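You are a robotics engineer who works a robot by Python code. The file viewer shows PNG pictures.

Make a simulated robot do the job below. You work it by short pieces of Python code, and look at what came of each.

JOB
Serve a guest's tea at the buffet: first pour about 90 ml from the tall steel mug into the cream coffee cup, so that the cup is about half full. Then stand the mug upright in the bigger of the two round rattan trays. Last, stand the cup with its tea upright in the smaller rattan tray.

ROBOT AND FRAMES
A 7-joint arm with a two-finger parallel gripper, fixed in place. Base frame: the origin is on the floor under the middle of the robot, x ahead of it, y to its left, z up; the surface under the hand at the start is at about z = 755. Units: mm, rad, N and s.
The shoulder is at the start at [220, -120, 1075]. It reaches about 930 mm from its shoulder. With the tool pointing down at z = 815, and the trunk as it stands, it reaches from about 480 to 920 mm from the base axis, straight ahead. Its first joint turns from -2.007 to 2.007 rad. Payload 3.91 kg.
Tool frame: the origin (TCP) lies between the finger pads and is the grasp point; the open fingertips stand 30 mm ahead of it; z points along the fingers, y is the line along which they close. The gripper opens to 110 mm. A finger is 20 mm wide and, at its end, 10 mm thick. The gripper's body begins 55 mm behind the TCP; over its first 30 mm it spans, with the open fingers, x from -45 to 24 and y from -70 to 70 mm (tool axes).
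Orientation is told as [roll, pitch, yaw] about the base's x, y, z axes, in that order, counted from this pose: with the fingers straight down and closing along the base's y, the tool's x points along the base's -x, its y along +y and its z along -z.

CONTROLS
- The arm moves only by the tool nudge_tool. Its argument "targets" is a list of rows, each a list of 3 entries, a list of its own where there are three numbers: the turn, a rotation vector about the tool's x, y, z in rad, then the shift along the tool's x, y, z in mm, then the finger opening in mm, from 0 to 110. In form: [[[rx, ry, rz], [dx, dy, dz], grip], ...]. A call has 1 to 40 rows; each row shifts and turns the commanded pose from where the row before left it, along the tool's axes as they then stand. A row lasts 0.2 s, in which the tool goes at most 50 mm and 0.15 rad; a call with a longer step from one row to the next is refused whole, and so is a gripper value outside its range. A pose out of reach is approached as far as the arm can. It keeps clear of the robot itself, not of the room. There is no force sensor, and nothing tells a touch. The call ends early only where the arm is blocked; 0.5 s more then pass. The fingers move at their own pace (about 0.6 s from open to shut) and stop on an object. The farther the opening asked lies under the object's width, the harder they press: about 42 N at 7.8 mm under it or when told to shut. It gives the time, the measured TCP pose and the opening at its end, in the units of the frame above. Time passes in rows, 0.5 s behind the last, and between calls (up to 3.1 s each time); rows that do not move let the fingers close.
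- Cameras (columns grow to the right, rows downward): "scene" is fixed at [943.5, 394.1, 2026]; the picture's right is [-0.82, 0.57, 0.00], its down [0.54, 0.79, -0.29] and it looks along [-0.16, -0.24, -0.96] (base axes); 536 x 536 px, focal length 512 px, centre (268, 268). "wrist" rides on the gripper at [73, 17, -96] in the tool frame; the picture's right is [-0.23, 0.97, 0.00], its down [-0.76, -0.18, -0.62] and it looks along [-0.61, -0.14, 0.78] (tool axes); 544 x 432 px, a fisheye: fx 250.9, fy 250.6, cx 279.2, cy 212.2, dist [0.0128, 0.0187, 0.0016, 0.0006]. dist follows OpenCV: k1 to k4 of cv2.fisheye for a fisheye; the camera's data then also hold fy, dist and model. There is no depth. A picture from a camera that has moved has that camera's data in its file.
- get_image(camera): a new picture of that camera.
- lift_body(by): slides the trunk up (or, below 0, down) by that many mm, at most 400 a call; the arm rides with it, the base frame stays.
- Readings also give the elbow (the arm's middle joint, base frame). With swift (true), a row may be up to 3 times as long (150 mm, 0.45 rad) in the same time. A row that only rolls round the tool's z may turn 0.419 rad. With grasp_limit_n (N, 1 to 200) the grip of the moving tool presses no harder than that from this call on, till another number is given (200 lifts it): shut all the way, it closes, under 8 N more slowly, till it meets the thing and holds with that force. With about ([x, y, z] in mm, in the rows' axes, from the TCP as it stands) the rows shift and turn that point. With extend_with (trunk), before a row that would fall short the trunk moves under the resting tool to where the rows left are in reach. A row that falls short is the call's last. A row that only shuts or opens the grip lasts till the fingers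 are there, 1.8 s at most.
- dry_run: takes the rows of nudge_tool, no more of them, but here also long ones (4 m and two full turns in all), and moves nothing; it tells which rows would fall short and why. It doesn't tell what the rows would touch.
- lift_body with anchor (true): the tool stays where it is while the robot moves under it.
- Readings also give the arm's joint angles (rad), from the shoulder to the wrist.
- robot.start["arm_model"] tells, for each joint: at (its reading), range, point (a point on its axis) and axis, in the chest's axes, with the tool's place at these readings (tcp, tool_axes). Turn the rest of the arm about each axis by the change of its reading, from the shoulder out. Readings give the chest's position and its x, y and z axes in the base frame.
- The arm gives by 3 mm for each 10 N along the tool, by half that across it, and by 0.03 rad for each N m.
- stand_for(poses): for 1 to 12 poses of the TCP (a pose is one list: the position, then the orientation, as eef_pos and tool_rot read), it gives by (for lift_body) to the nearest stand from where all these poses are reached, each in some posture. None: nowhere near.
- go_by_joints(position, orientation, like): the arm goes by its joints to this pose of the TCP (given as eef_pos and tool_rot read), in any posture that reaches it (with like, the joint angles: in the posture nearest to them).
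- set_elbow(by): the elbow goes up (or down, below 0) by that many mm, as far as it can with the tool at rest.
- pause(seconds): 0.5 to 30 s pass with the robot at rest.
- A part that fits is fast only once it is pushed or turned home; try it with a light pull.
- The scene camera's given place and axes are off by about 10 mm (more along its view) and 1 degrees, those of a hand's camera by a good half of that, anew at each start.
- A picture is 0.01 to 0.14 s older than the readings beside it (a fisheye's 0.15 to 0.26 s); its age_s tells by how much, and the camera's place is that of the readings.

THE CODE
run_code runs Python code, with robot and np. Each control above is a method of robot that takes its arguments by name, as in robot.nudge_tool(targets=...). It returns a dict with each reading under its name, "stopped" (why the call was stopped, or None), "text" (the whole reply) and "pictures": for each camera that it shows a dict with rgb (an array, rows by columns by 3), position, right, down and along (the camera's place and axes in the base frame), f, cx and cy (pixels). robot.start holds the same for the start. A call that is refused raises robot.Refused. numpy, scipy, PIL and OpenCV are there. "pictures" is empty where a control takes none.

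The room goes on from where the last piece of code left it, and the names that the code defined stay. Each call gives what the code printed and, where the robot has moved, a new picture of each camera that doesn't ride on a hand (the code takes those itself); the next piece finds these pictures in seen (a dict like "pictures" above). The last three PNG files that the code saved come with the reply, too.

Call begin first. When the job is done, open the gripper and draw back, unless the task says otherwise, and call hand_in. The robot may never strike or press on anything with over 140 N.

Request:
begin()

```text
The code runs in /workdir/runs/start0.
time: 0.0
eef_pos: [667.4, -13.6, 1062.9]
tool_rot: [0.0, 0.002, 0.0]
finger_gap: 110.0
joint angles: [-0.346, 0.323, -0.134, 1.838, 0.052, 0.983, 0.188]
elbow: [371.0, -72.0, 1423.1]
trunk travel left (down, up): [-650.0, 340.0]
chest position: [220.8, -0.1, 1074.4]
chest axes: [[1.0, -0.0002, -0.0009], [0.0002, 1.0, 0.0003], [0.0009, -0.0003, 1.0]]
at 0 s; pictures: scene
```

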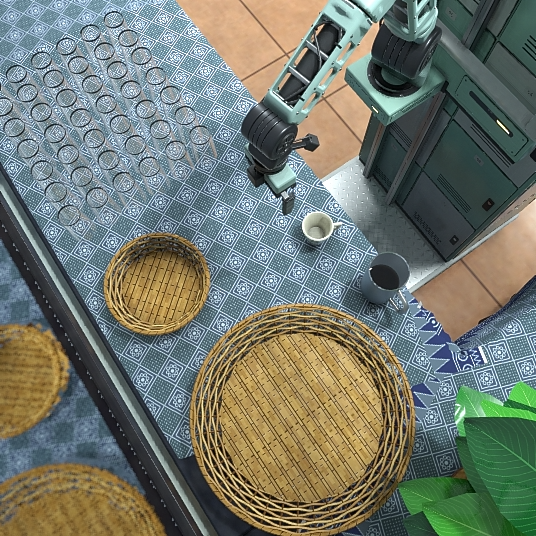

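```python
from PIL import Image
import cv2, json
print({k:v for k,v in robot.start.items() if k not in ('pictures','text')})
def save(p,name,scale=2,crop=None):
    im=Image.fromarray(p['rgb'] if isinstance(p,dict) else p)
    if crop: im=im.crop(crop)
    im=im.resize((int(im.width*scale),int(im.height*scale)),Image.LANCZOS); im.save(name)
s=robot.get_image(camera='scene'); w=robot.get_image(camera='wrist')
ps=s['pictures']['scene']; pw=w['pictures']['wrist']
print({k:v for k,v in pw.items() if k!='rgb'})
print({k:v for k,v in ps.items() if k!='rgb'})
save(ps,'s.png',2); save(pw,'w.png',2); save(ps,'sc.png',6,(280,180,440,340))
```

```text
{'stopped': None, 'time': 0.0, 'eef_pos': [667.4, -13.6, 1062.9], 'tool_rot': [0.0, 0.002, 0.0], 'finger_gap': 110.0, 'joint angles': [-0.346, 0.323, -0.134, 1.838, 0.052, 0.983, 0.188], 'elbow': [371.0, -72.0, 1423.1], 'trunk travel left (down, up)': [-650.0, 340.0], 'chest position': [220.8, -0.1, 1074.4], 'chest axes': [[1.0, -0.0002, -0.0009], [0.0002, 1.0, 0.0003], [0.0009, -0.0003, 1.0]], 'arm_model': {'at': [-0.34558, 0.32376, -0.13509, 1.83853, 0.05184, 0.98279, 0.18902], 'range': [[-1.95477, 1.95477], [-0.31416, 2.70526], [-2.56563, 2.56563], [0.03491, 2.56563], [-2.86234, 2.86234], [-2.00713, 2.00713], [-3.00197, 3.00197]], 'point': [[-0.9, -119.7, -99.5], [-1.0, -119.6, 0.5], [33.2, -107.3, 109.0], [148.2, -71.1, 350.4], [257.1, -48.3, 322.0], [445.2, -12.4, 194.5], [445.3, -12.4, 124.5]], 'axis': [[0.0009, -0.0003, -1.0], [-0.3388, 0.9409, -0.0006], [0.2984, 0.1081, 0.9483], [-0.2155, 0.9755, -0.0434], [0.8177, 0.156, -0.5541], [-0.1876, 0.9823, -0.0003], [0.0008, -0.0001, -1.0]], 'slides': [False, False, False, False, False, False, False], 'tcp': [445.4, -12.5, -10.5], 'tool_axes': [[-1.0, 0.0004, -0.0008], [0.0004, 1.0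, -0.0001], [0.0008, -0.0001, -1.0]]}}
{'position': array([ 594.6,    4. , 1159.4]), 'right': array([2.280e-01, 9.736e-01, 3.000e-04]), 'down': array([ 0.7624, -0.1788,  0.622 ]), 'along': array([ 0.6057, -0.1416, -0.783 ]), 'f': 250.9, 'cx': 279.2, 'cy': 212.2, 'fy': 250.6, 'dist': array([0.0128, 0.0187, 0.0016, 0.0006]), 'model': 'fisheye', 'age_s': 0.205}
{'position': array([ 943.5,  394.1, 2026. ]), 'right': array([-0.8243,  0.5661,  0.    ]), 'down': array([ 0.5425,  0.79  , -0.2854]), 'along': array([-0.1616, -0.2353, -0.9584]), 'f': 511.9, 'cx': 268.0, 'cy': 268.0, 'age_s': 0.077}
at 0 s; pictures: s.png, w.png, sc.png
```

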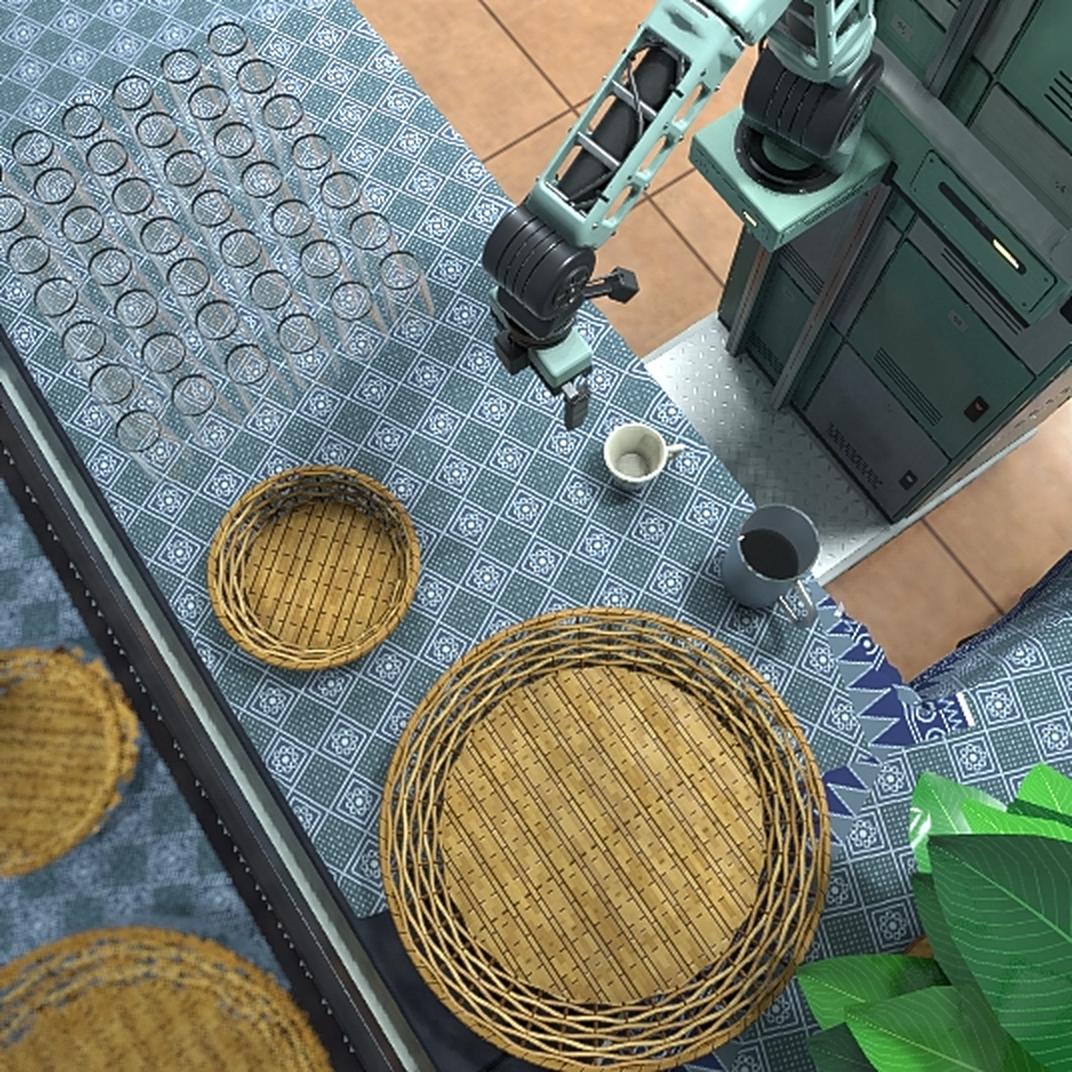

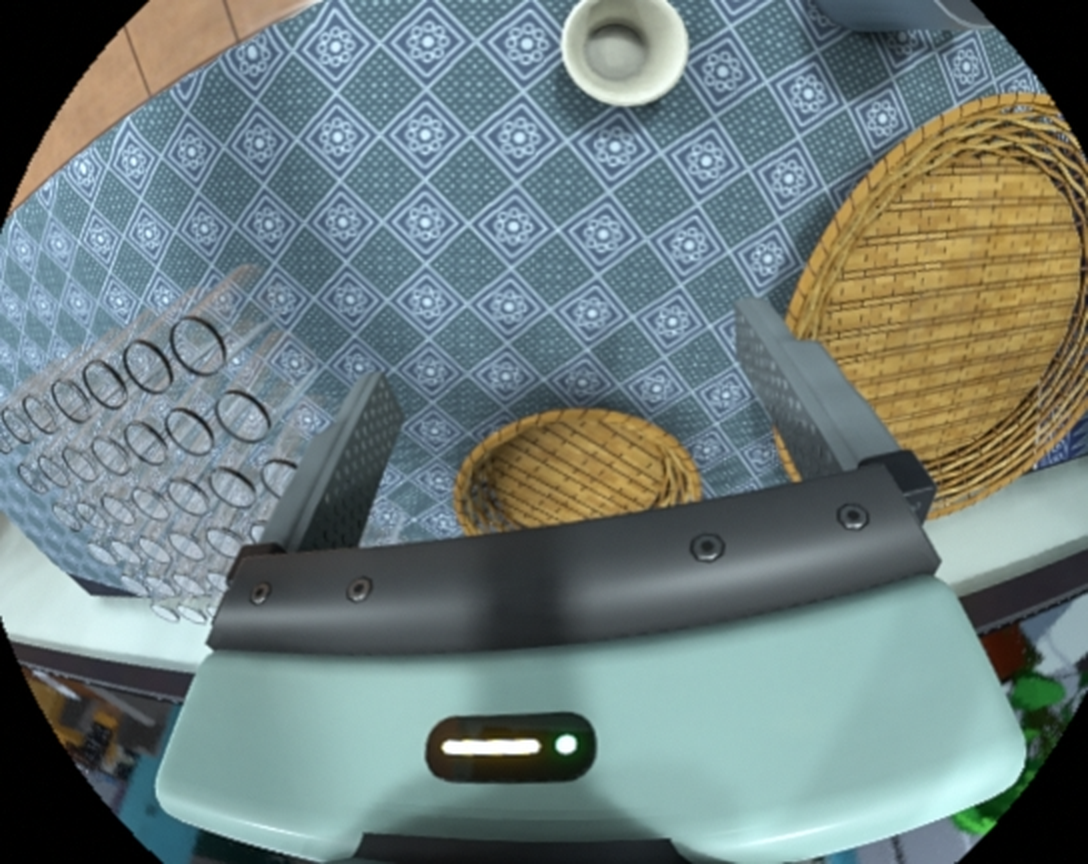

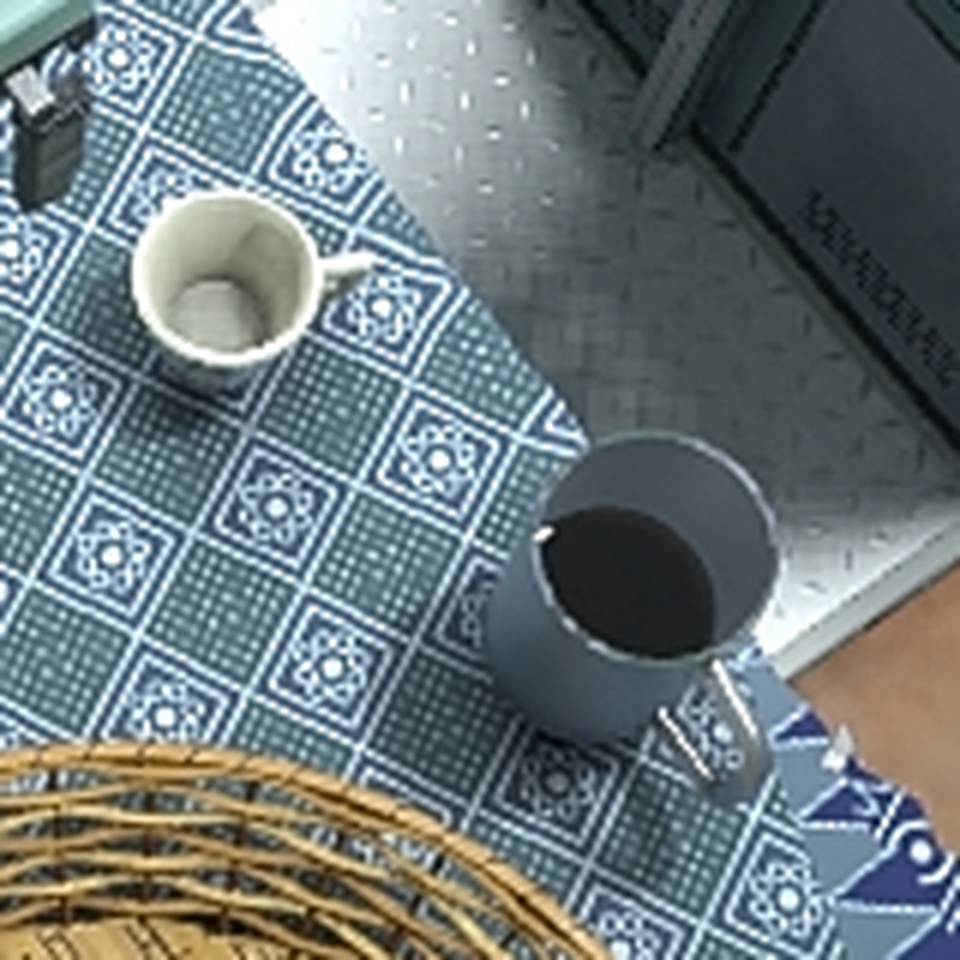

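```python
from scipy.spatial.transform import Rotation as Rot
from scipy.optimize import least_squares
R0=np.diag([-1.,1,-1])
def Rof(rpy): return Rot.from_euler('xyz',rpy).as_matrix()@R0
def rpyof(R): return Rot.from_matrix(R@R0.T).as_euler('xyz')
def camR(p): 
    M=np.array([p['right'],p['down'],p['along']],float)
    U,_,Vt=np.linalg.svd(M); return U@Vt
def ray(p,u,v):
    x=(u-p['cx'])/p['f']; y=(v-p['cy'])/p.get('fy',p['f'])
    if p.get('model')=='fisheye':
        td=np.hypot(x,y); k=p['dist']; t=td
        for i in range(20): t=td/(1+k[0]*t**2+k[1]*t**4+k[2]*t**6+k[3]*t**8)
        d=np.array([x/td*np.sin(t),y/td*np.sin(t),np.cos(t)])
    else: d=np.array([x,y,1.]); d/=np.linalg.norm(d)
    return camR(p).T@d
def proj(p,X):
    X=np.atleast_2d(X); c=(X-p['position'])@camR(p).T
    if p.get('model')=='fisheye':
        r=np.hypot(c[:,0],c[:,1]); t=np.arctan2(r,c[:,2]); k=p['dist']
        td=t*(1+k[0]*t**2+k[1]*t**4+k[2]*t**6+k[3]*t**8)
        x=c[:,0]/r*td; y=c[:,1]/r*td
    else: x=c[:,0]/c[:,2]; y=c[:,1]/c[:,2]
    return np.stack([p['cx']+p['f']*x,p['cy']+p.get('fy',p['f'])*y],1)
def hit(p,u,v,z):
    d=ray(p,u,v); return p['position']+d*(z-p['position'][2])/d[2]
for n,uv,zs in [('cup rim',(317.7,226.5),(810,825,840)),('cup bottom',(316,233),(760,)),('mug rim',(389.5,271),(860,880,900)),('mug base',(378,287),(755,)),('mughandle',(403,310),(830,860)),('cup handle',(341,224),(815,)),
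   ('small tray',(162,287),(760,)),('small tray rim',(157,284),(800,820)),('big',(300,417),(760,)),('big rim',(303,420),(800,820)),('edge',(320,180),(755,)),('edge',(410,292),(755,)),('glass',(200,135),(860,900)),('back',(150,400),(755,))]:
    print(n,[hit(ps,*uv,z).round() for z in zs])
print(hit(pw,312,22,825),hit(pw,305,25,760))
```

```text
cup rim [array([572.,  76., 810.]), array([577.,  80., 825.]), array([581.,  84., 840.])]
cup bottom [array([571.,  76., 760.])]
mug rim [array([513., 277., 860.]), array([521., 279., 880.]), array([528., 281., 900.])]
mug base [array([526., 284., 755.])]
mughandle [array([536., 368., 830.]), array([546., 369., 860.])]
cup handle [array([521., 106., 815.])]
small tray [array([982., -28., 760.])]
small tray rim [array([987., -28., 800.]), array([986., -21., 820.])]
big [array([876., 431., 760.])]
big rim [array([877., 439., 800.]), array([878., 438., 820.])]
edge [array([470., -44., 755.])]
edge [array([466., 340., 755.])]
glass [array([ 689., -286.,  860.]), array([ 698., -263.,  900.])]
back [array([1151.,  195.,  755.])]
[577.2142226   48.73723366 825.        ] [576.49923678  46.5193888  760.        ]
at 0 s; pictures: none, as the robot has not moved
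```

```python
state={'r':robot.start,'grip':110}
def cur():
    r=state['r']; return np.array(r['eef_pos'],float),Rof(r['tool_rot'])
def rows_for(poses,grip,start=None):
    p,R=start if start is not None else cur(); rows=[]
    for q,Q in poses:
        rv=Rot.from_matrix(R.T@Q).as_rotvec(); d=R.T@(q-p)
        rows.append([[float(x) for x in rv],[float(x) for x in d],float(grip)]); p,R=q,Q
    return rows
def interp(p,R,q,Q,v=40,w=0.12,smooth=True):
    rv=Rot.from_matrix(R.T@Q).as_rotvec()
    k=1.5 if smooth else 1
    n=max(1,int(np.ceil(k*max(np.linalg.norm(q-p)/v,np.linalg.norm(rv)/w))))
    out=[]
    for i in range(1,n+1):
        t=i/n; s=t*t*(3-2*t) if smooth else t
        out.append((p+(q-p)*s,R@Rot.from_rotvec(rv*s).as_matrix()))
    return out
def show(r):
    print('t',r['time'],'pos',r['eef_pos'],'rot',r['tool_rot'],'gap',r['finger_gap'],'J',r['joint angles'],'elb',r['elbow'],'chestz',r['chest position'][2],'stop',r['stopped'])
def run(rows,quiet=False,**kw):
    for i in range(0,len(rows),40):
        r=robot.nudge_tool(targets=rows[i:i+40],**kw); state['r']=r
        if r['stopped']: print(r['text']); break
    if not quiet: show(r)
    return r
def goto(q,Q=None,grip=None,v=40,w=0.12,**kw):
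    p,R=cur(); q=np.array(q,float)
    if Q is None: Q=R
    Q=np.array(Q,float)
    if Q.shape==(3,): Q=Rof(Q)
    if grip is not None: state['grip']=grip
    return run(rows_for(interp(p,R,q,Q,v,w),state['grip']),**kw)
views=[]
def wrist(name=None,scale=2):
    r=robot.get_image(camera='wrist'); p=r['pictures']['wrist']
    p['tcp'],p['R']=cur(); views.append(p)
    if name: save(p,name,scale)
    return p
print(s.keys())
pw['tcp'],pw['R']=cur(); views.append(pw)
goto([600,60,1060],[0,0.35,0]); wrist('a.png')
goto([560,200,1060],[0,0.45,0]); wrist('b.png')
```

```text
dict_keys(['stopped', 'text', 'taken', 'pictures'])
t 2.2 pos [598.1, 61.2, 1060.6] rot [0.0, 0.348, -0.003] gap 110.0 J [-0.428, 0.393, -0.056, 1.777, 0.152, 1.302, 0.309] elb [385.4, -48.9, 1411.1] chestz 1074.4 stop None
t 3.9 pos [562.1, 201.4, 1061.6] rot [-0.005, 0.449, -0.001] gap 110.0 J [-0.611, 0.525, 0.045, 1.578, 0.244, 1.408, 0.571] elb [400.2, 11.5, 1387.7] chestz 1074.4 stop None
at 4 s; pictures: scene, a.png, b.png
```

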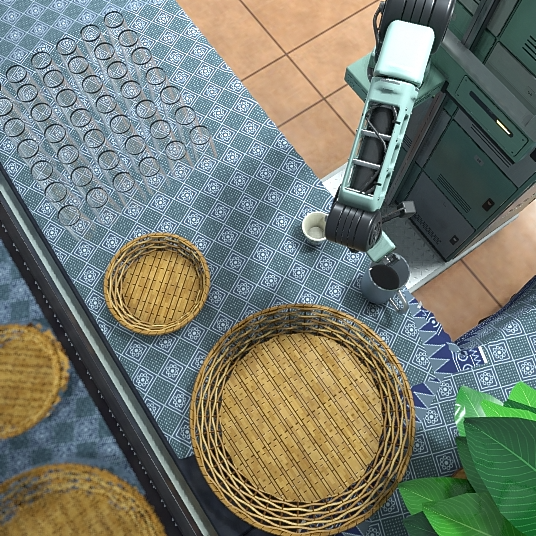

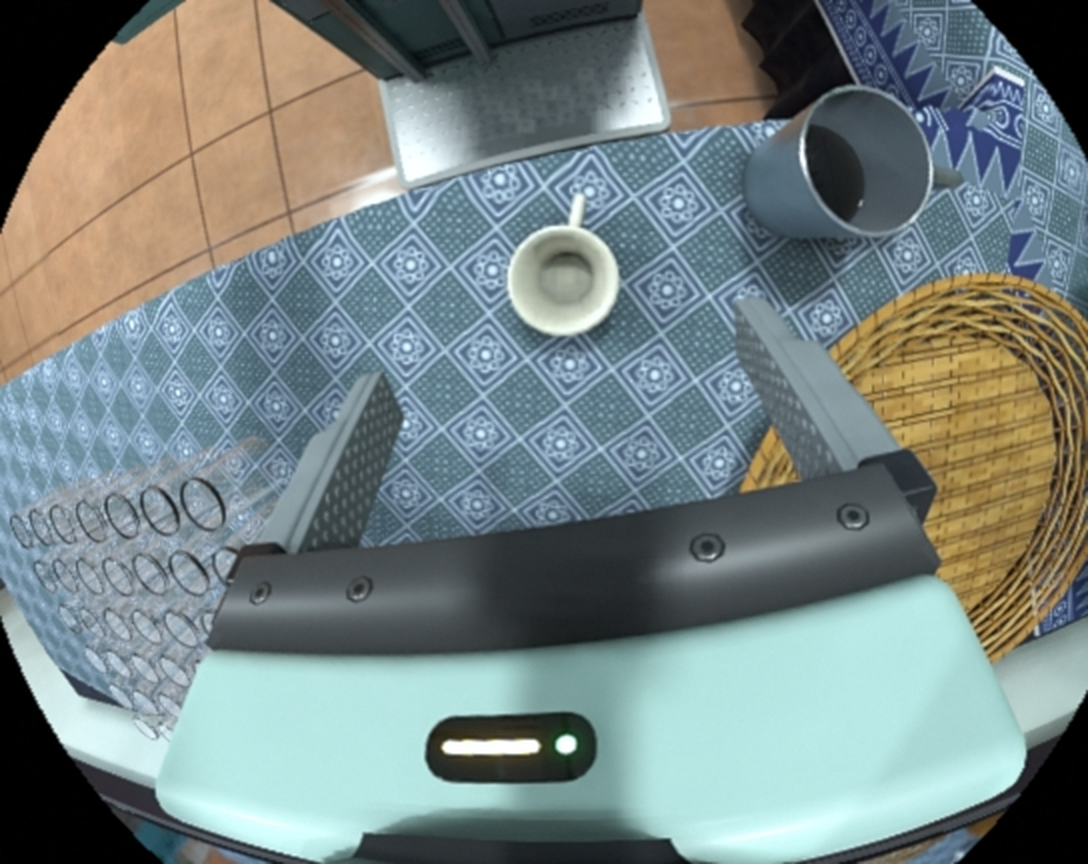

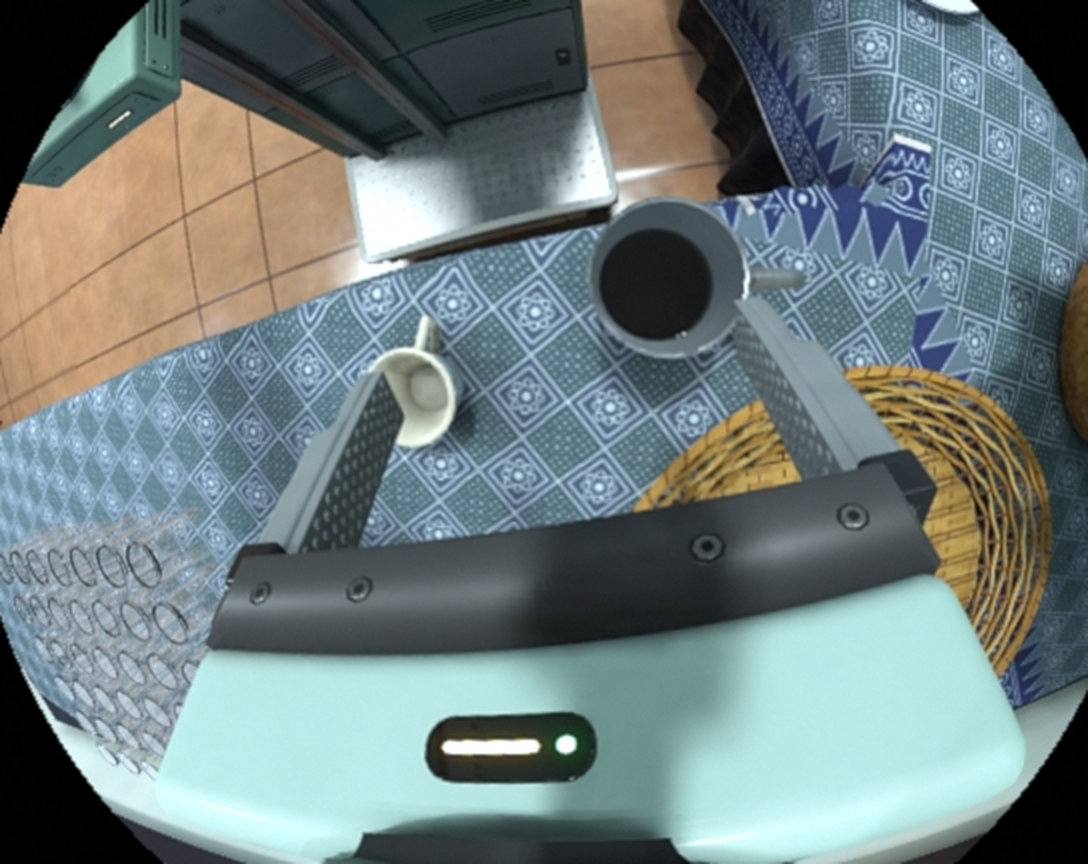

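```python
goto([600,300,1040],[0,0.3,0.3]); wrist('a.png')
goto([680,180,980],[0,0.55,-0.4]); wrist('b.png')
goto([640,100,950],[0,0.5,0.5]); wrist('c.png')
```

```text
t 5.9 pos [599.1, 297.0, 1039.8] rot [0.007, 0.3, 0.303] gap 110.0 J [-0.733, 0.75, 0.089, 1.21, 0.091, 1.443, 0.482] elb [434.0, 74.1, 1328.0] chestz 1074.4 stop None
t 8.6 pos [681.3, 182.0, 981.6] rot [0.001, 0.55, -0.398] gap 110.0 J [-0.426, 0.836, 0.016, 1.29, 0.393, 1.415, 0.696] elb [500.7, 6.3, 1303.0] chestz 1074.3 stop None
t 11.4 pos [637.6, 99.0, 947.7] rot [0.005, 0.5, 0.503] gap 110.0 J [-0.447, 0.764, 0.059, 1.534, -0.04, 1.346, 0.019] elb [482.1, 10.0, 1324.4] chestz 1074.5 stop None
at 11 s; pictures: scene, a.png, b.png, c.png
```

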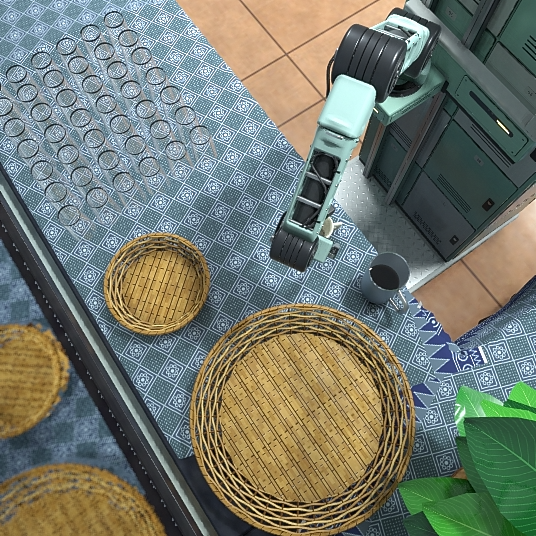

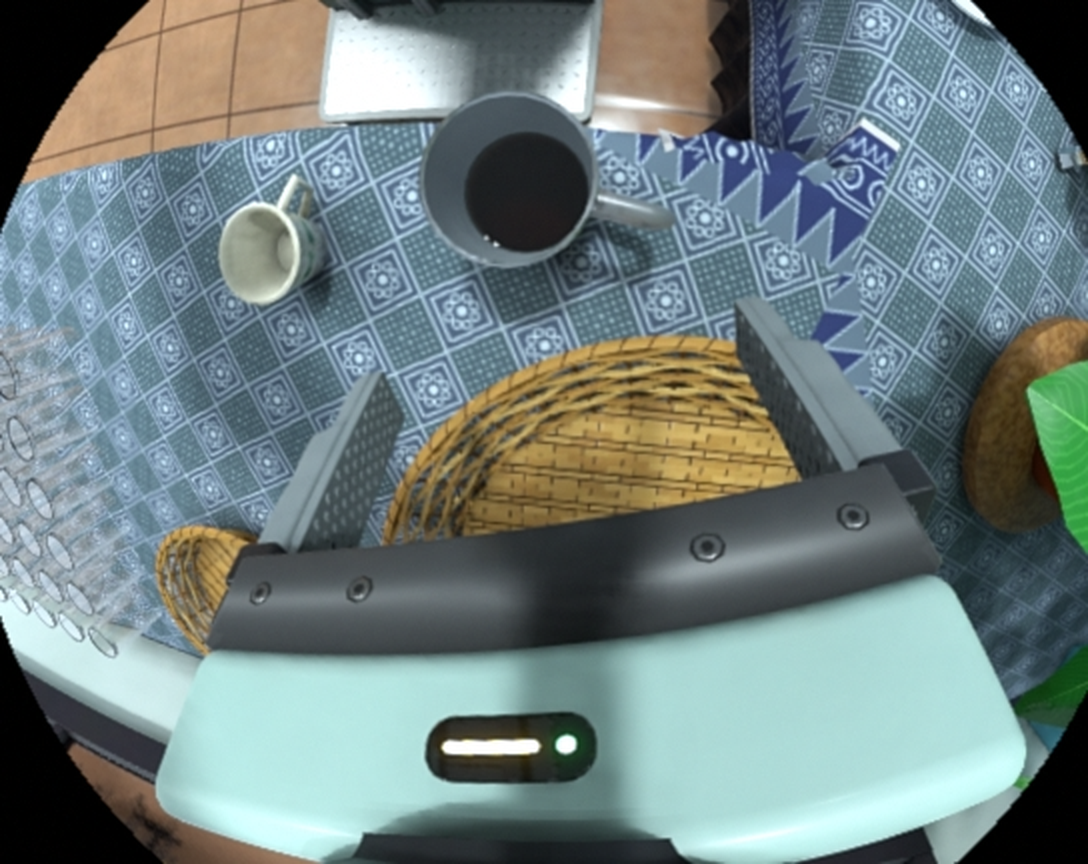

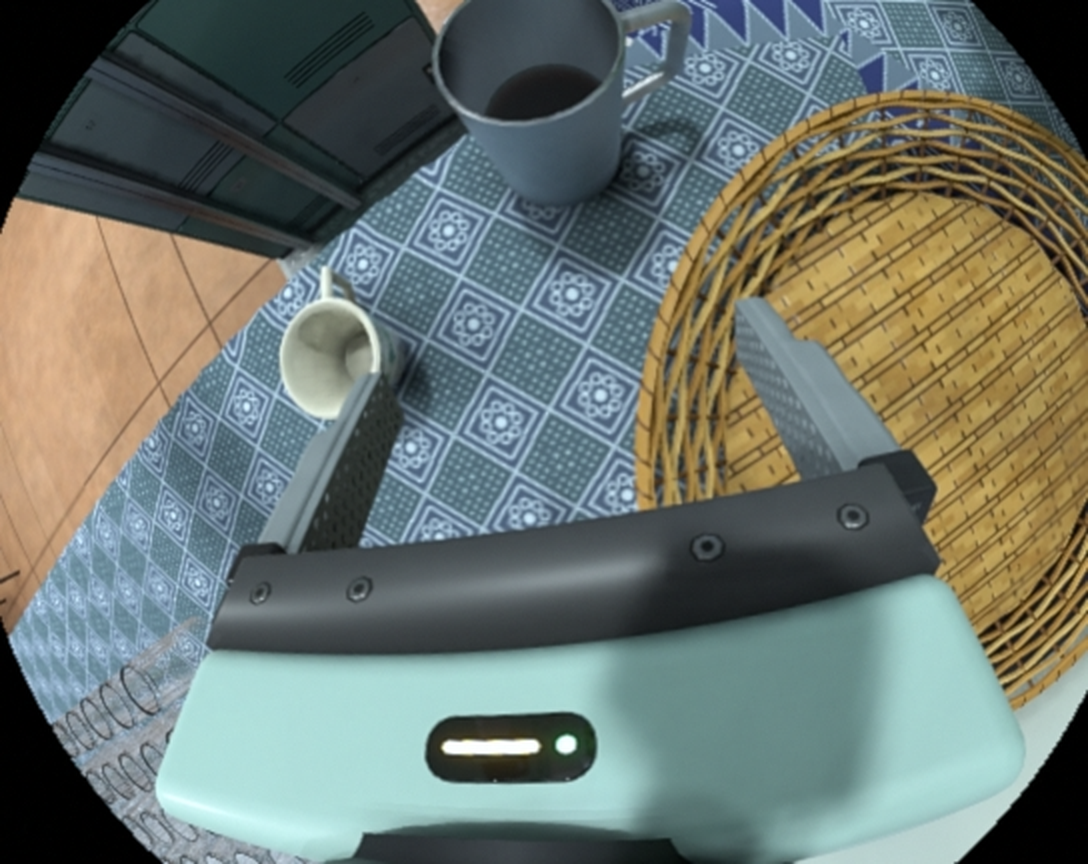

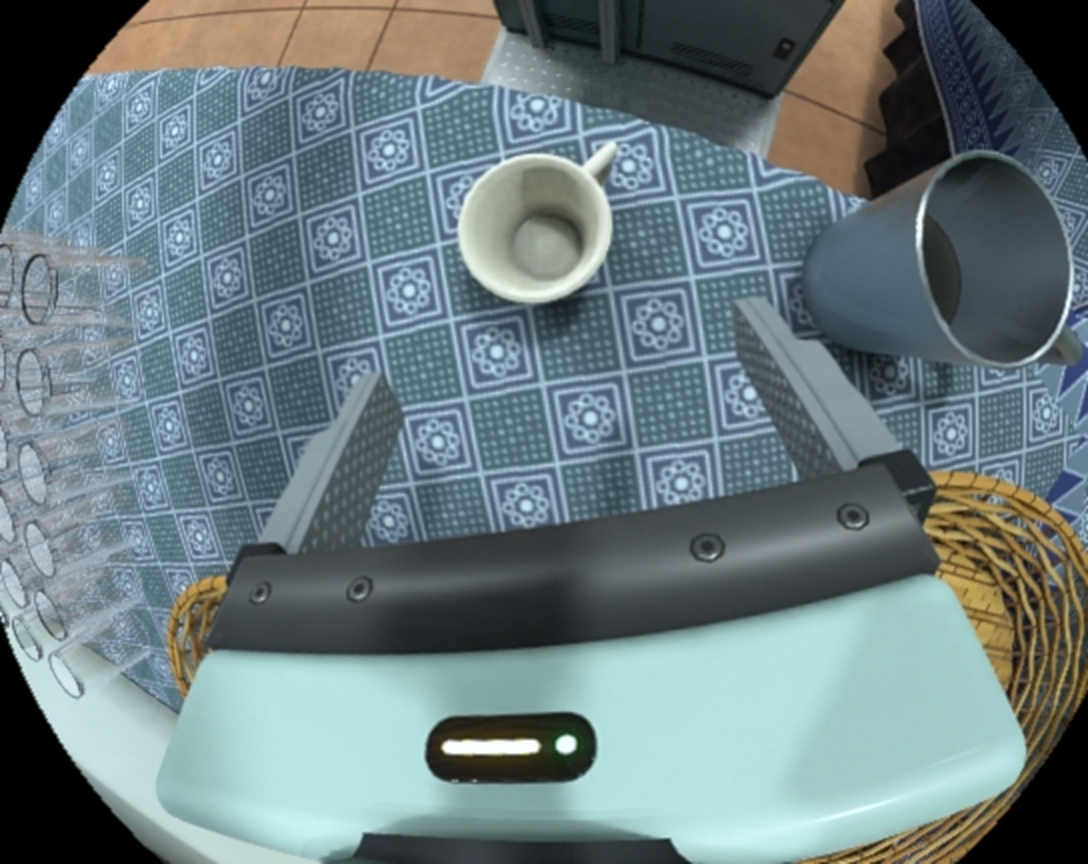

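```python
def ortho(p,z=755,x0=440,x1=900,y0=-250,y1=450,res=1.0):
    xs=np.arange(x0,x1,res); ys=np.arange(y0,y1,res)
    X,Y=np.meshgrid(xs,ys,indexing='ij')
    P=np.stack([X.ravel(),Y.ravel(),np.full(X.size,z)],1)
    uv=proj(p,P).astype(np.float32).reshape(*X.shape,2)
    return cv2.remap(p['rgb'],uv[...,0],uv[...,1],cv2.INTER_CUBIC)
os_=[ortho(p) for p in views]
Image.fromarray(np.vstack([np.hstack(os_[0:2]),np.hstack(os_[2:4]),np.hstack(os_[4:6])])).save('a.png')
Image.fromarray(ortho(ps)).save('b.png')
```

```text
at 11 s; pictures: a.png, b.png
```

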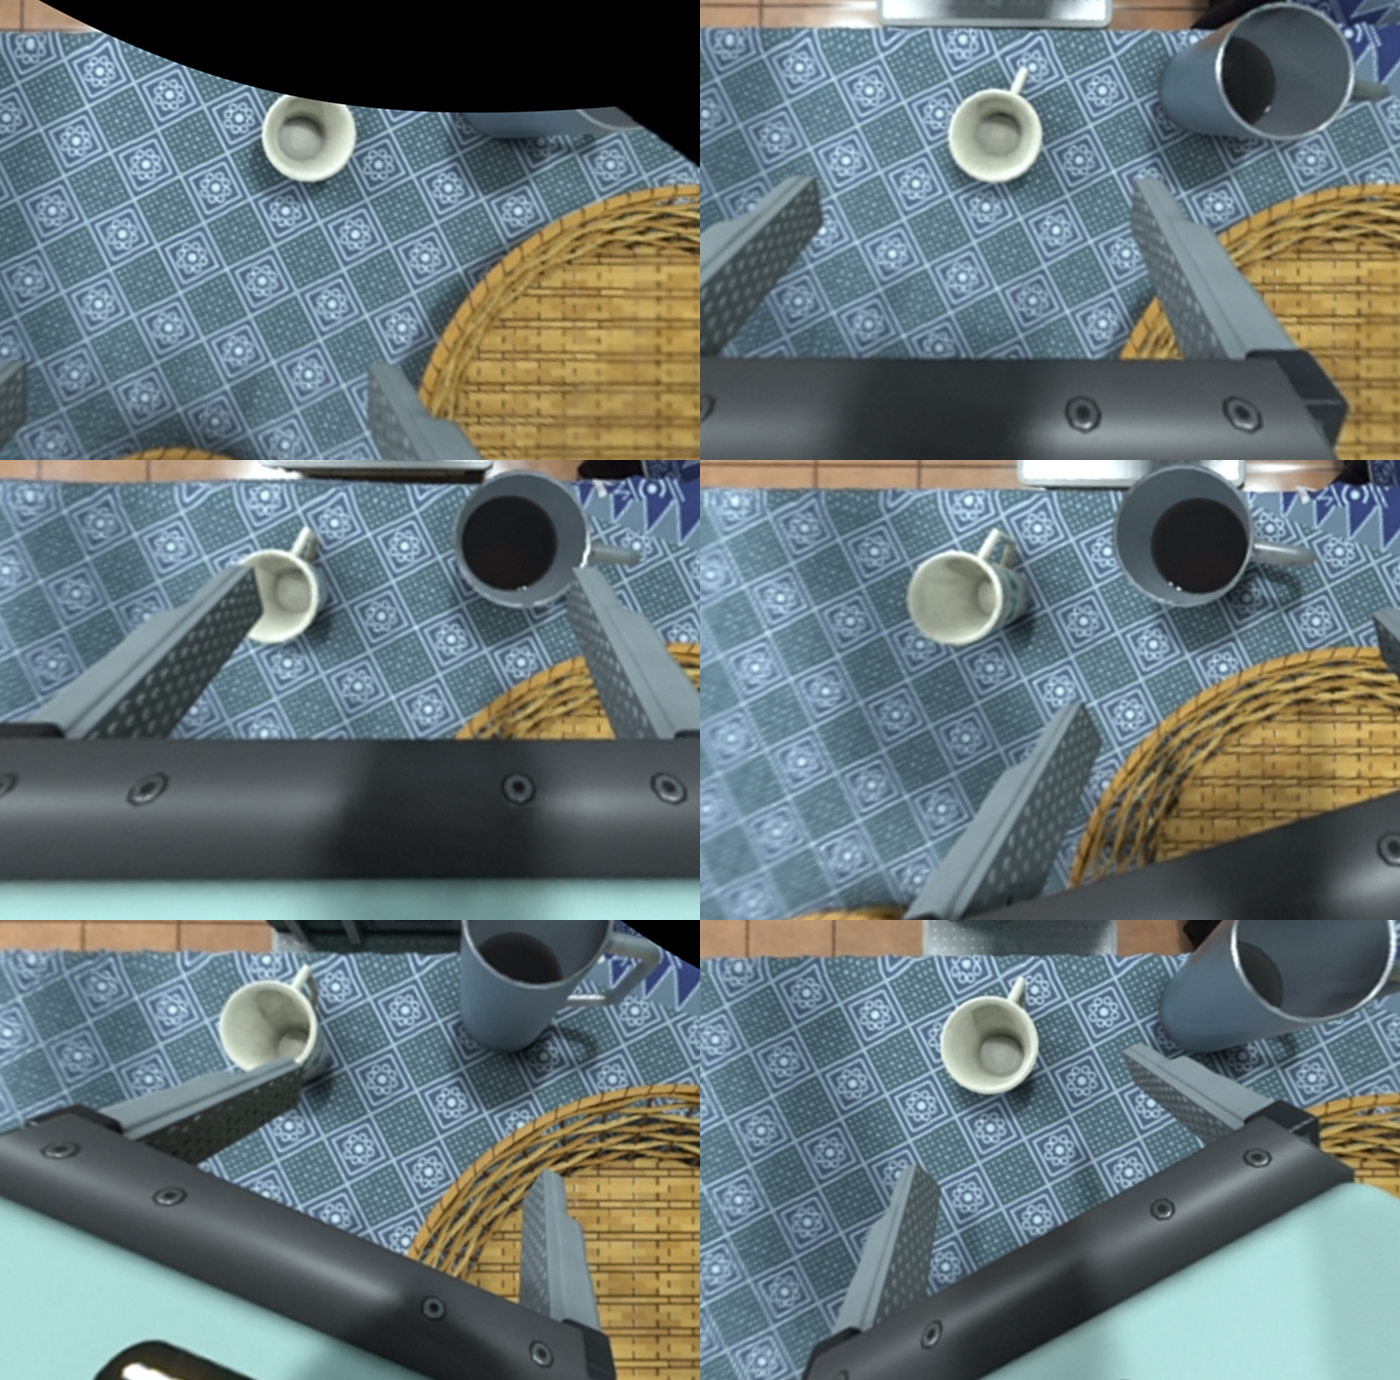

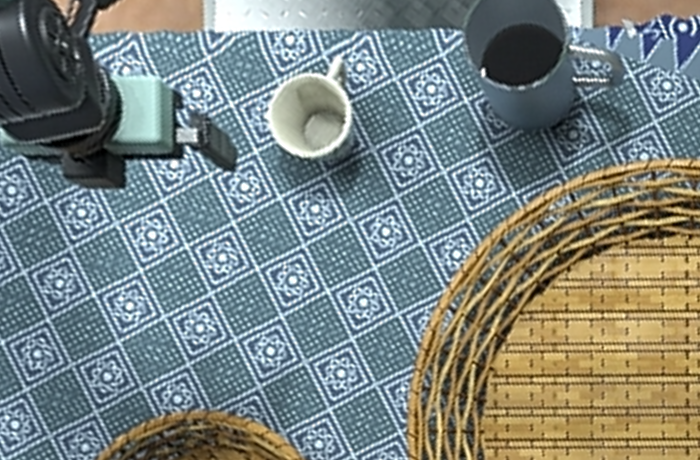

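```python
from scipy.ndimage import maximum_filter
g=lambda a: cv2.cvtColor(a,cv2.COLOR_RGB2GRAY).astype(np.float32)
T=g(os_[0])[257-22:257+23,192-22:192+23]
def flowers(p,thr=0.6):
    o=g(ortho(p)); m=cv2.matchTemplate(o,T,cv2.TM_CCOEFF_NORMED)
    ii,jj=np.where((m==maximum_filter(m,31))&(m>thr)); out=[]
    for i,j in zip(ii,jj):
        if 0<i<m.shape[0]-1 and 0<j<m.shape[1]-1:
            di=0.5*(m[i-1,j]-m[i+1,j])/(m[i-1,j]-2*m[i,j]+m[i+1,j]); dj=0.5*(m[i,j-1]-m[i,j+1])/(m[i,j-1]-2*m[i,j]+m[i,j+1])
            out.append([440+i+22+di,-250+j+22+dj,755])
    return np.array(out)
F=[flowers(p) for p in views]; Fs=flowers(ps,0.55)
print([len(f) for f in F],len(Fs))
pts=[]; obs=[]
for k,f in enumerate(F):
    for X in f:
        d=[np.linalg.norm(X-q) for q in pts]
        if d and min(d)<22: i=int(np.argmin(d))
        else: pts.append(X); i=len(pts)-1
        obs.append((k,i,proj(views[k],X)[0]))
# scene offset approx (+ -2, +30)
sobs=[]
for X in Fs:
    d=[np.linalg.norm(X-np.array([-3,30,0])-q) for q in pts]
    if min(d)<22: sobs.append((int(np.argmin(d)),proj(ps,X)[0]))
print(len(pts),len(obs),len(sobs))
def corrW(p,c):
    q=dict(p); R=p['R']
    q['position']=p['position']+R@c[:3]
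    D=R@Rot.from_rotvec(c[3:6]).as_matrix()@R.T
    for k in('right','down','along'): q[k]=D@p[k]
    return q
def corrS(p,c):
    q=dict(p); q['position']=p['position']+c[:3]; D=Rot.from_rotvec(c[3:6]).as_matrix()
    for k in('right','down','along'): q[k]=D@p[k]
    return q
def res(x):
    cw=x[:6]; cs=x[6:12]; z=x[12]; P=np.c_[x[13:].reshape(-1,2),np.full(len(pts),z)]
    r=[]
    for k in range(len(F)):
        o=[a for a in obs if a[0]==k]; q=corrW(views[k],cw)
        r.append((proj(q,P[[a[1] for a in o]])-np.array([a[2] for a in o])).ravel())
    r.append((proj(corrS(ps,cs),P[[a[0] for a in sobs]])-np.array([a[1] for a in sobs])).ravel())
    r+= [cw[:3]/5*.5,cw[3:]/0.01*.5,cs[:3]/12*.5,cs[3:]/0.02*.5,[(z-755)/5*.5]]
    return np.concatenate(r)
x0=np.r_[np.zeros(12),755,np.array(pts)[:,:2].ravel()]
sol=least_squares(res,x0,loss='soft_l1',f_scale=0.7,x_scale='jac')
print(sol.x[:13].round(4)); print(np.median(abs(sol.fun)),np.percentile(abs(sol.fun),[90,99]))
CW=sol.x[:6]; CS=sol.x[6:12]; ZT=sol.x[12]
```

```text
[27, 18, 13, 23, 12, 20] 25
30 113 24
[ 8.944800e+00  9.750000e-02 -6.030200e+00 -9.000000e-03 -3.500000e-03
 -9.500000e-03 -2.477300e+00 -9.507100e+00  7.048200e+00 -1.100000e-02
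 -1.600000e-03 -5.500000e-03  7.541754e+02]
0.18802896590693763 [0.8203778  1.52677525]
at 11 s; pictures: none, as the robot has not moved
```

```python
def W(p): return corrW(p,CW)
def S(p): return corrS(p,CS)
def draw(p,curves,name,scale=2,crop=None):
    im=Image.fromarray(p['rgb']); 
    if crop is None: crop=(0,0,im.width,im.height)
    im=im.crop(crop); im=np.array(im.resize((int(im.width*scale),int(im.height*scale)),Image.BICUBIC))
    cols=[(255,0,0),(0,255,0),(255,255,0),(255,0,255),(0,255,255),(255,128,0)]
    for i,c in enumerate(curves):
        uv=(proj(p,c)+0.5-np.array(crop[:2]))*scale-0.5
        for u,v in uv:
            if abs(u)<5000 and abs(v)<5000: cv2.circle(im,(int(round(u)),int(round(v))),1,cols[i%6],-1)
    if name: Image.fromarray(im).save(name)
    return im
p=views[1]
tips=np.array([[x,y,30] for x in(-10,10) for y in(-55,55,-65,65)]+[[0,0,0]])
Xw=p['tcp']+tips@p['R'].T
print(proj(p,Xw)*2); print(proj(W(p),Xw)*2)
im=draw(p,[Xw],None,4,(150,130,430,290)); im2=draw(W(p),[Xw],None,4,(150,130,430,290))
Image.fromarray(np.vstack([im,im2])).save('a.png')
def circ(c,r,n=60):
    t=np.linspace(0,2*np.pi,n,endpoint=False); return np.c_[c[0]+r*np.cos(t),c[1]+r*np.sin(t),np.full(n,c[2])]
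def fitcirc(data,x0):
    def f(x):
        r=[]
        for p,uvs in data:
            for u,v in uvs:
                X=hit(p,u,v,x[2]); r.append(np.hypot(*(X[:2]-x[:2]))-x[3])
        return np.array(r)
    s=least_squares(f,x0); return s.x,s.fun
h=lambda L: [((u-0.5)/2,(v-0.5)/2) for u,v in L]
cupd=[(W(views[0]),h([(562,45),(689,45),(625,106)])),(W(views[1]),h([(508,280),(619,278),(563,225),(563,335)])),(W(views[3]),h([(219,255),(259,304),(259,202),(300,250)])),(W(views[4]),h([(280,355),(325,417),(330,298)])),(W(views[5]),h([(458,228),(612,226),(535,153),(535,303)]))]
print(fitcirc(cupd,[575,50,825,38]))
mugd=[(W(views[1]),h([(799,155),(934,170),(860,87),(868,237)])),(W(views[2]),h([(588,275),(750,280),(668,198),(668,359)])),(W(views[3]),h([(421,180),(599,180),(510,92),(510,267)])),(W(views[4]),h([(432,55),(525,125),(625,40)])),(W(views[5]),h([(915,250),(1075,270),(985,151),(1010,366)]))]
print(fitcirc(mugd,[525,260,890,45]))
tead=[(W(views[2]),h([(599,285),(712,285),(655,229),(655,341)])),(W(views[3]),h([(465,192),(589,192),(527,132),(527,252)])),(W(views[4]),h([(545,64)])),(W(views[1]),h([(864,180)])),(W(views[5]),h([(961,280)]))]
print(fitcirc(tead,[525,260,830,40]))
```

```text
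[[402.22800187 412.46378961]
 [742.648622   347.80818715]
 [376.31723051 417.92664123]
 [773.14553121 342.6553458 ]
 [377.48765145 362.3609883 ]
 [740.38496403 288.1063987 ]
 [350.63910236 369.28735976]
 [773.01444816 283.15500084]
 [558.20029667 414.10128235]]
[[409.53141427 421.05097491]
 [730.78331749 361.69179356]
 [384.59247138 426.02224939]
 [759.59192774 356.79019763]
 [386.78646684 374.20922283]
 [728.8742949  306.69145661]
 [360.88121308 380.42258556]
 [759.63910551 301.91948774]
 [558.78382447 425.81572545]]
(array([569.13116525,  53.82498048, 822.7551462 ,  39.68353387]), array([-0.05393401,  0.3056214 ,  0.57927147, -0.38370051,  0.78428319,
        0.72072702, -0.16393338, -0.07337028,  0.04278171, -0.25866313,
       -0.16865694, -0.71838187, -1.08575396, -0.00836714,  1.2965963 ,
       -1.29782157,  0.56001297, -0.07671126]))
(array([521.09137927, 258.4838734 , 895.57894249,  47.72190851]), array([ 0.32377718,  2.34311189, -0.93969223,  0.28571725, -0.35886591,
        0.52942964,  0.79027472, -1.31085542, -0.2184958 , -1.9024591 ,
       -2.56412627,  1.01635811, -1.68981892,  0.23811068,  0.89712895,
        2.73045094,  1.40516397,  2.08820228, -3.66341197]))
(array([522.14083254, 258.61292378, 812.87299709,  42.0830152 ]), array([ 0.29319652,  0.29924194,  1.66228008, -1.68805938,  0.75666519,
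       -0.6144731 , -1.19962334,  0.63633233, -1.55968316,  1.29430027,
        0.11982266]))
at 11 s; pictures: a.png
```

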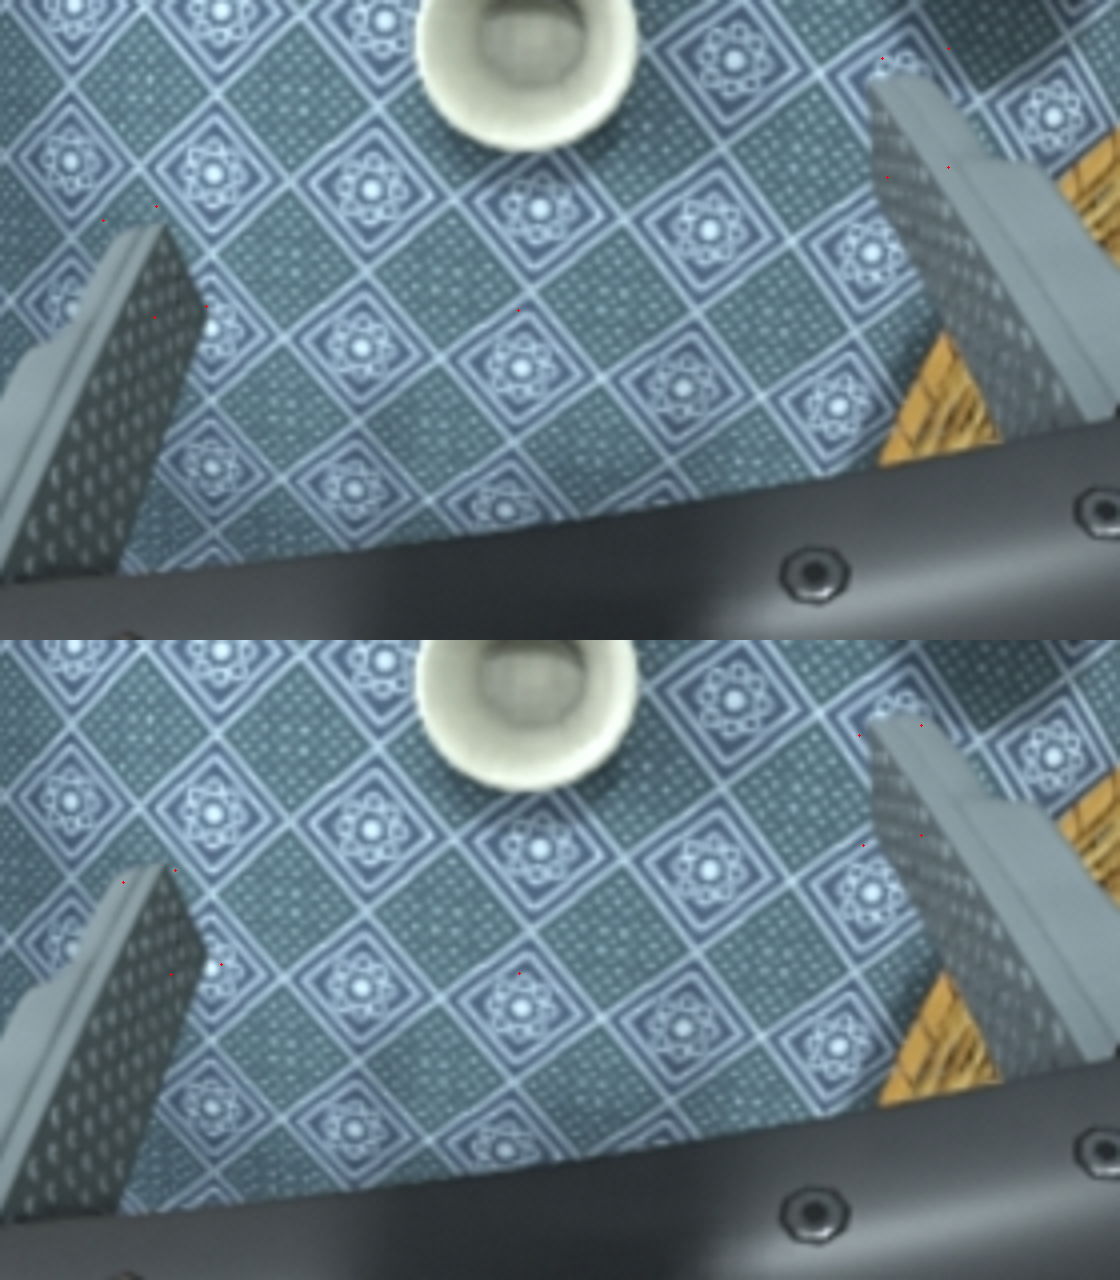

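```python
tipT=np.array([[10,-55,30],[-10,-55,30],[10,55,30],[-10,55,30.]])
tipUV=np.array([[190.1,186.1],[201.4,208.6],[367.1,150.6],[367.9,177.1]])
nv=len(F)
def res2(x):
    cw=x[:6]; cs=x[6:12]; z=x[12]; dv=x[13:13+6*nv].reshape(nv,6); P=np.c_[x[13+6*nv:].reshape(-1,2),np.full(len(pts),z)]
    r=[]
    for k in range(nv):
        o=[a for a in obs if a[0]==k]; q=corrW(views[k],cw+dv[k])
        r.append((proj(q,P[[a[1] for a in o]])-np.array([a[2] for a in o])).ravel()/0.3)
    r.append((proj(corrS(ps,cs),P[[a[0] for a in sobs]])-np.array([a[1] for a in sobs])).ravel()/0.3)
    p=views[1]; r.append((proj(corrW(p,cw),p['tcp']+tipT@p['R'].T)-tipUV).ravel()/1.0)
    r+= [cw[:3]/4,cw[3:]/0.008,cs[:3]/12,cs[3:]/0.02,[(z-755)/4],(dv[:,:3]/0.8).ravel(),(dv[:,3:]/0.003).ravel()]
    return np.concatenate(r)
x0=np.r_[np.zeros(12),755,np.zeros(6*nv),sol.x[13:]]
sol2=least_squares(res2,x0,loss='soft_l1',f_scale=2,x_scale='jac')
np.set_printoptions(suppress=True,precision=4,linewidth=150)
print(sol2.x[:13]); DV=sol2.x[13:13+6*nv].reshape(nv,6); print(DV); print(np.median(abs(sol2.fun)),np.percentile(abs(sol2.fun),[90,99]))
CW=sol2.x[:6]; CS=sol2.x[6:12]; ZT=sol2.x[12]
FP=np.c_[sol2.x[13+6*nv:].reshape(-1,2),np.full(len(pts),ZT)]
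print(proj(W(views[1]),views[1]['tcp']+tipT@views[1]['R'].T)-tipUV)
for k in range(nv): views[k]['dv']=DV[k]
def W(p): return corrW(p,CW+p.get('dv',0))
cupd=[(W(views[k]),d[1]) for k,d in zip([0,1,3,4,5],cupd)]
mugd=[(W(views[k]),d[1]) for k,d in zip([1,2,3,4,5],mugd)]
tead=[(W(views[k]),d[1]) for k,d in zip([2,3,4,1,5],tead)]
cr,e=fitcirc(cupd,[575,50,825,38]); print(cr,e.std())
mr,e=fitcirc(mugd,[525,260,890,45]); print(mr,e.std())
tr,e=fitcirc(tead,[525,260,830,40]); print(tr,e.std())
def around(p,c,half):
    u,v=proj(p,c)[0]; return (int(u-half),int(v-half),int(u+half),int(v+half))
ims=[draw(W(views[k]),[circ(mr[:3],mr[3]),circ(tr[:3],tr[3]),circ([mr[0],mr[1],ZT],40)],None,3,around(W(views[k]),[mr[0],mr[1],840],80)) for k in range(1,6)]+[draw(S(ps),[circ(mr[:3],mr[3]),circ(tr[:3],tr[3]),circ([mr[0],mr[1],ZT],40)],None,6,around(S(ps),[mr[0],mr[1],840],40))]
Image.fromarray(np.vstack([np.hstack(ims[:3]),np.hstack(ims[3:])])).save('a.png')
cv=[circ(cr[:3],cr[3]),circ([cr[0],cr[1],ZT],25)]
ims=[draw(W(views[k]),cv,None,4,around(W(views[k]),[cr[0],cr[1],800],60)) for k in range(1,6)]+[draw(S(ps),cv,None,8,around(S(ps),[cr[0],cr[1],800],30))]
Image.fromarray(np.vstack([np.hstack(ims[:3]),np.hstack(ims[3:])])).save('b.png')
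```

```text
[  3.0037   0.7501  -3.143   -0.0031   0.0086  -0.0064  -7.2379  -6.1038   3.1801  -0.0152  -0.005   -0.0048 749.7903]
[[ 0.5282 -0.0619 -0.3007  0.0009  0.0018 -0.0017]
 [-0.5943 -0.2572  0.4826  0.0007 -0.0006 -0.0009]
 [-1.1036 -0.3535  0.086  -0.0001 -0.005  -0.0007]
 [ 0.3189  1.1028 -0.116  -0.0012  0.0019 -0.0025]
 [-0.4886 -0.6879 -0.0925  0.0006 -0.0012 -0.0012]
 [ 0.3703  0.7867 -0.9913 -0.0015  0.0011  0.0093]]
0.12130654571734567 [0.3986 1.3792]
[[-0.1271 -1.5807]
 [ 0.4025  0.3519]
 [-0.5227 -1.2339]
 [-0.2023  1.1617]]
[569.5477  52.3199 818.4232  39.8879] 0.36852513829151556
[522.9143 257.3418 890.557   47.6013] 0.8468402293800358
[522.6335 257.2869 806.691   42.3131] 0.30224193867656873
Traceback (most recent call last):
  File "code8", line 33, in <module>
    Image.fromarray(np.vstack([np.hstack(ims[:3]),np.hstack(ims[3:])])).save('a.png')
                                                  ~~~~~~~~~^^^^^^^^^
ValueError: all the input array dimensions except for the concatenation axis must match exactly, but along dimension 0, the array at index 0 has size 477 and the array at index 1 has size 480
at 11 s; pictures: none, as the robot has not moved
```

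```python
def around(p,c,half):
    u,v=proj(p,c)[0]; u=int(u);v=int(v); return (u-half,v-half,u+half,v+half)
cv=[circ(mr[:3],mr[3]),circ(tr[:3],tr[3]),circ([mr[0],mr[1],ZT],40)]
ims=[draw(W(views[k]),cv,None,3,around(W(views[k]),[mr[0],mr[1],840],80)) for k in range(1,6)]+[draw(S(ps),cv,None,6,around(S(ps),[mr[0],mr[1],840],40))]
Image.fromarray(np.vstack([np.hstack(ims[:3]),np.hstack(ims[3:])])).save('a.png')
cv=[circ(cr[:3],cr[3]),circ([cr[0],cr[1],ZT],25)]
ims=[draw(W(views[k]),cv,None,4,around(W(views[k]),[cr[0],cr[1],800],60)) for k in range(1,6)]+[draw(S(ps),cv,None,8,around(S(ps),[cr[0],cr[1],800],30))]
Image.fromarray(np.vstack([np.hstack(ims[:3]),np.hstack(ims[3:])])).save('b.png')
```

```text
at 11 s; pictures: a.png, b.png
```

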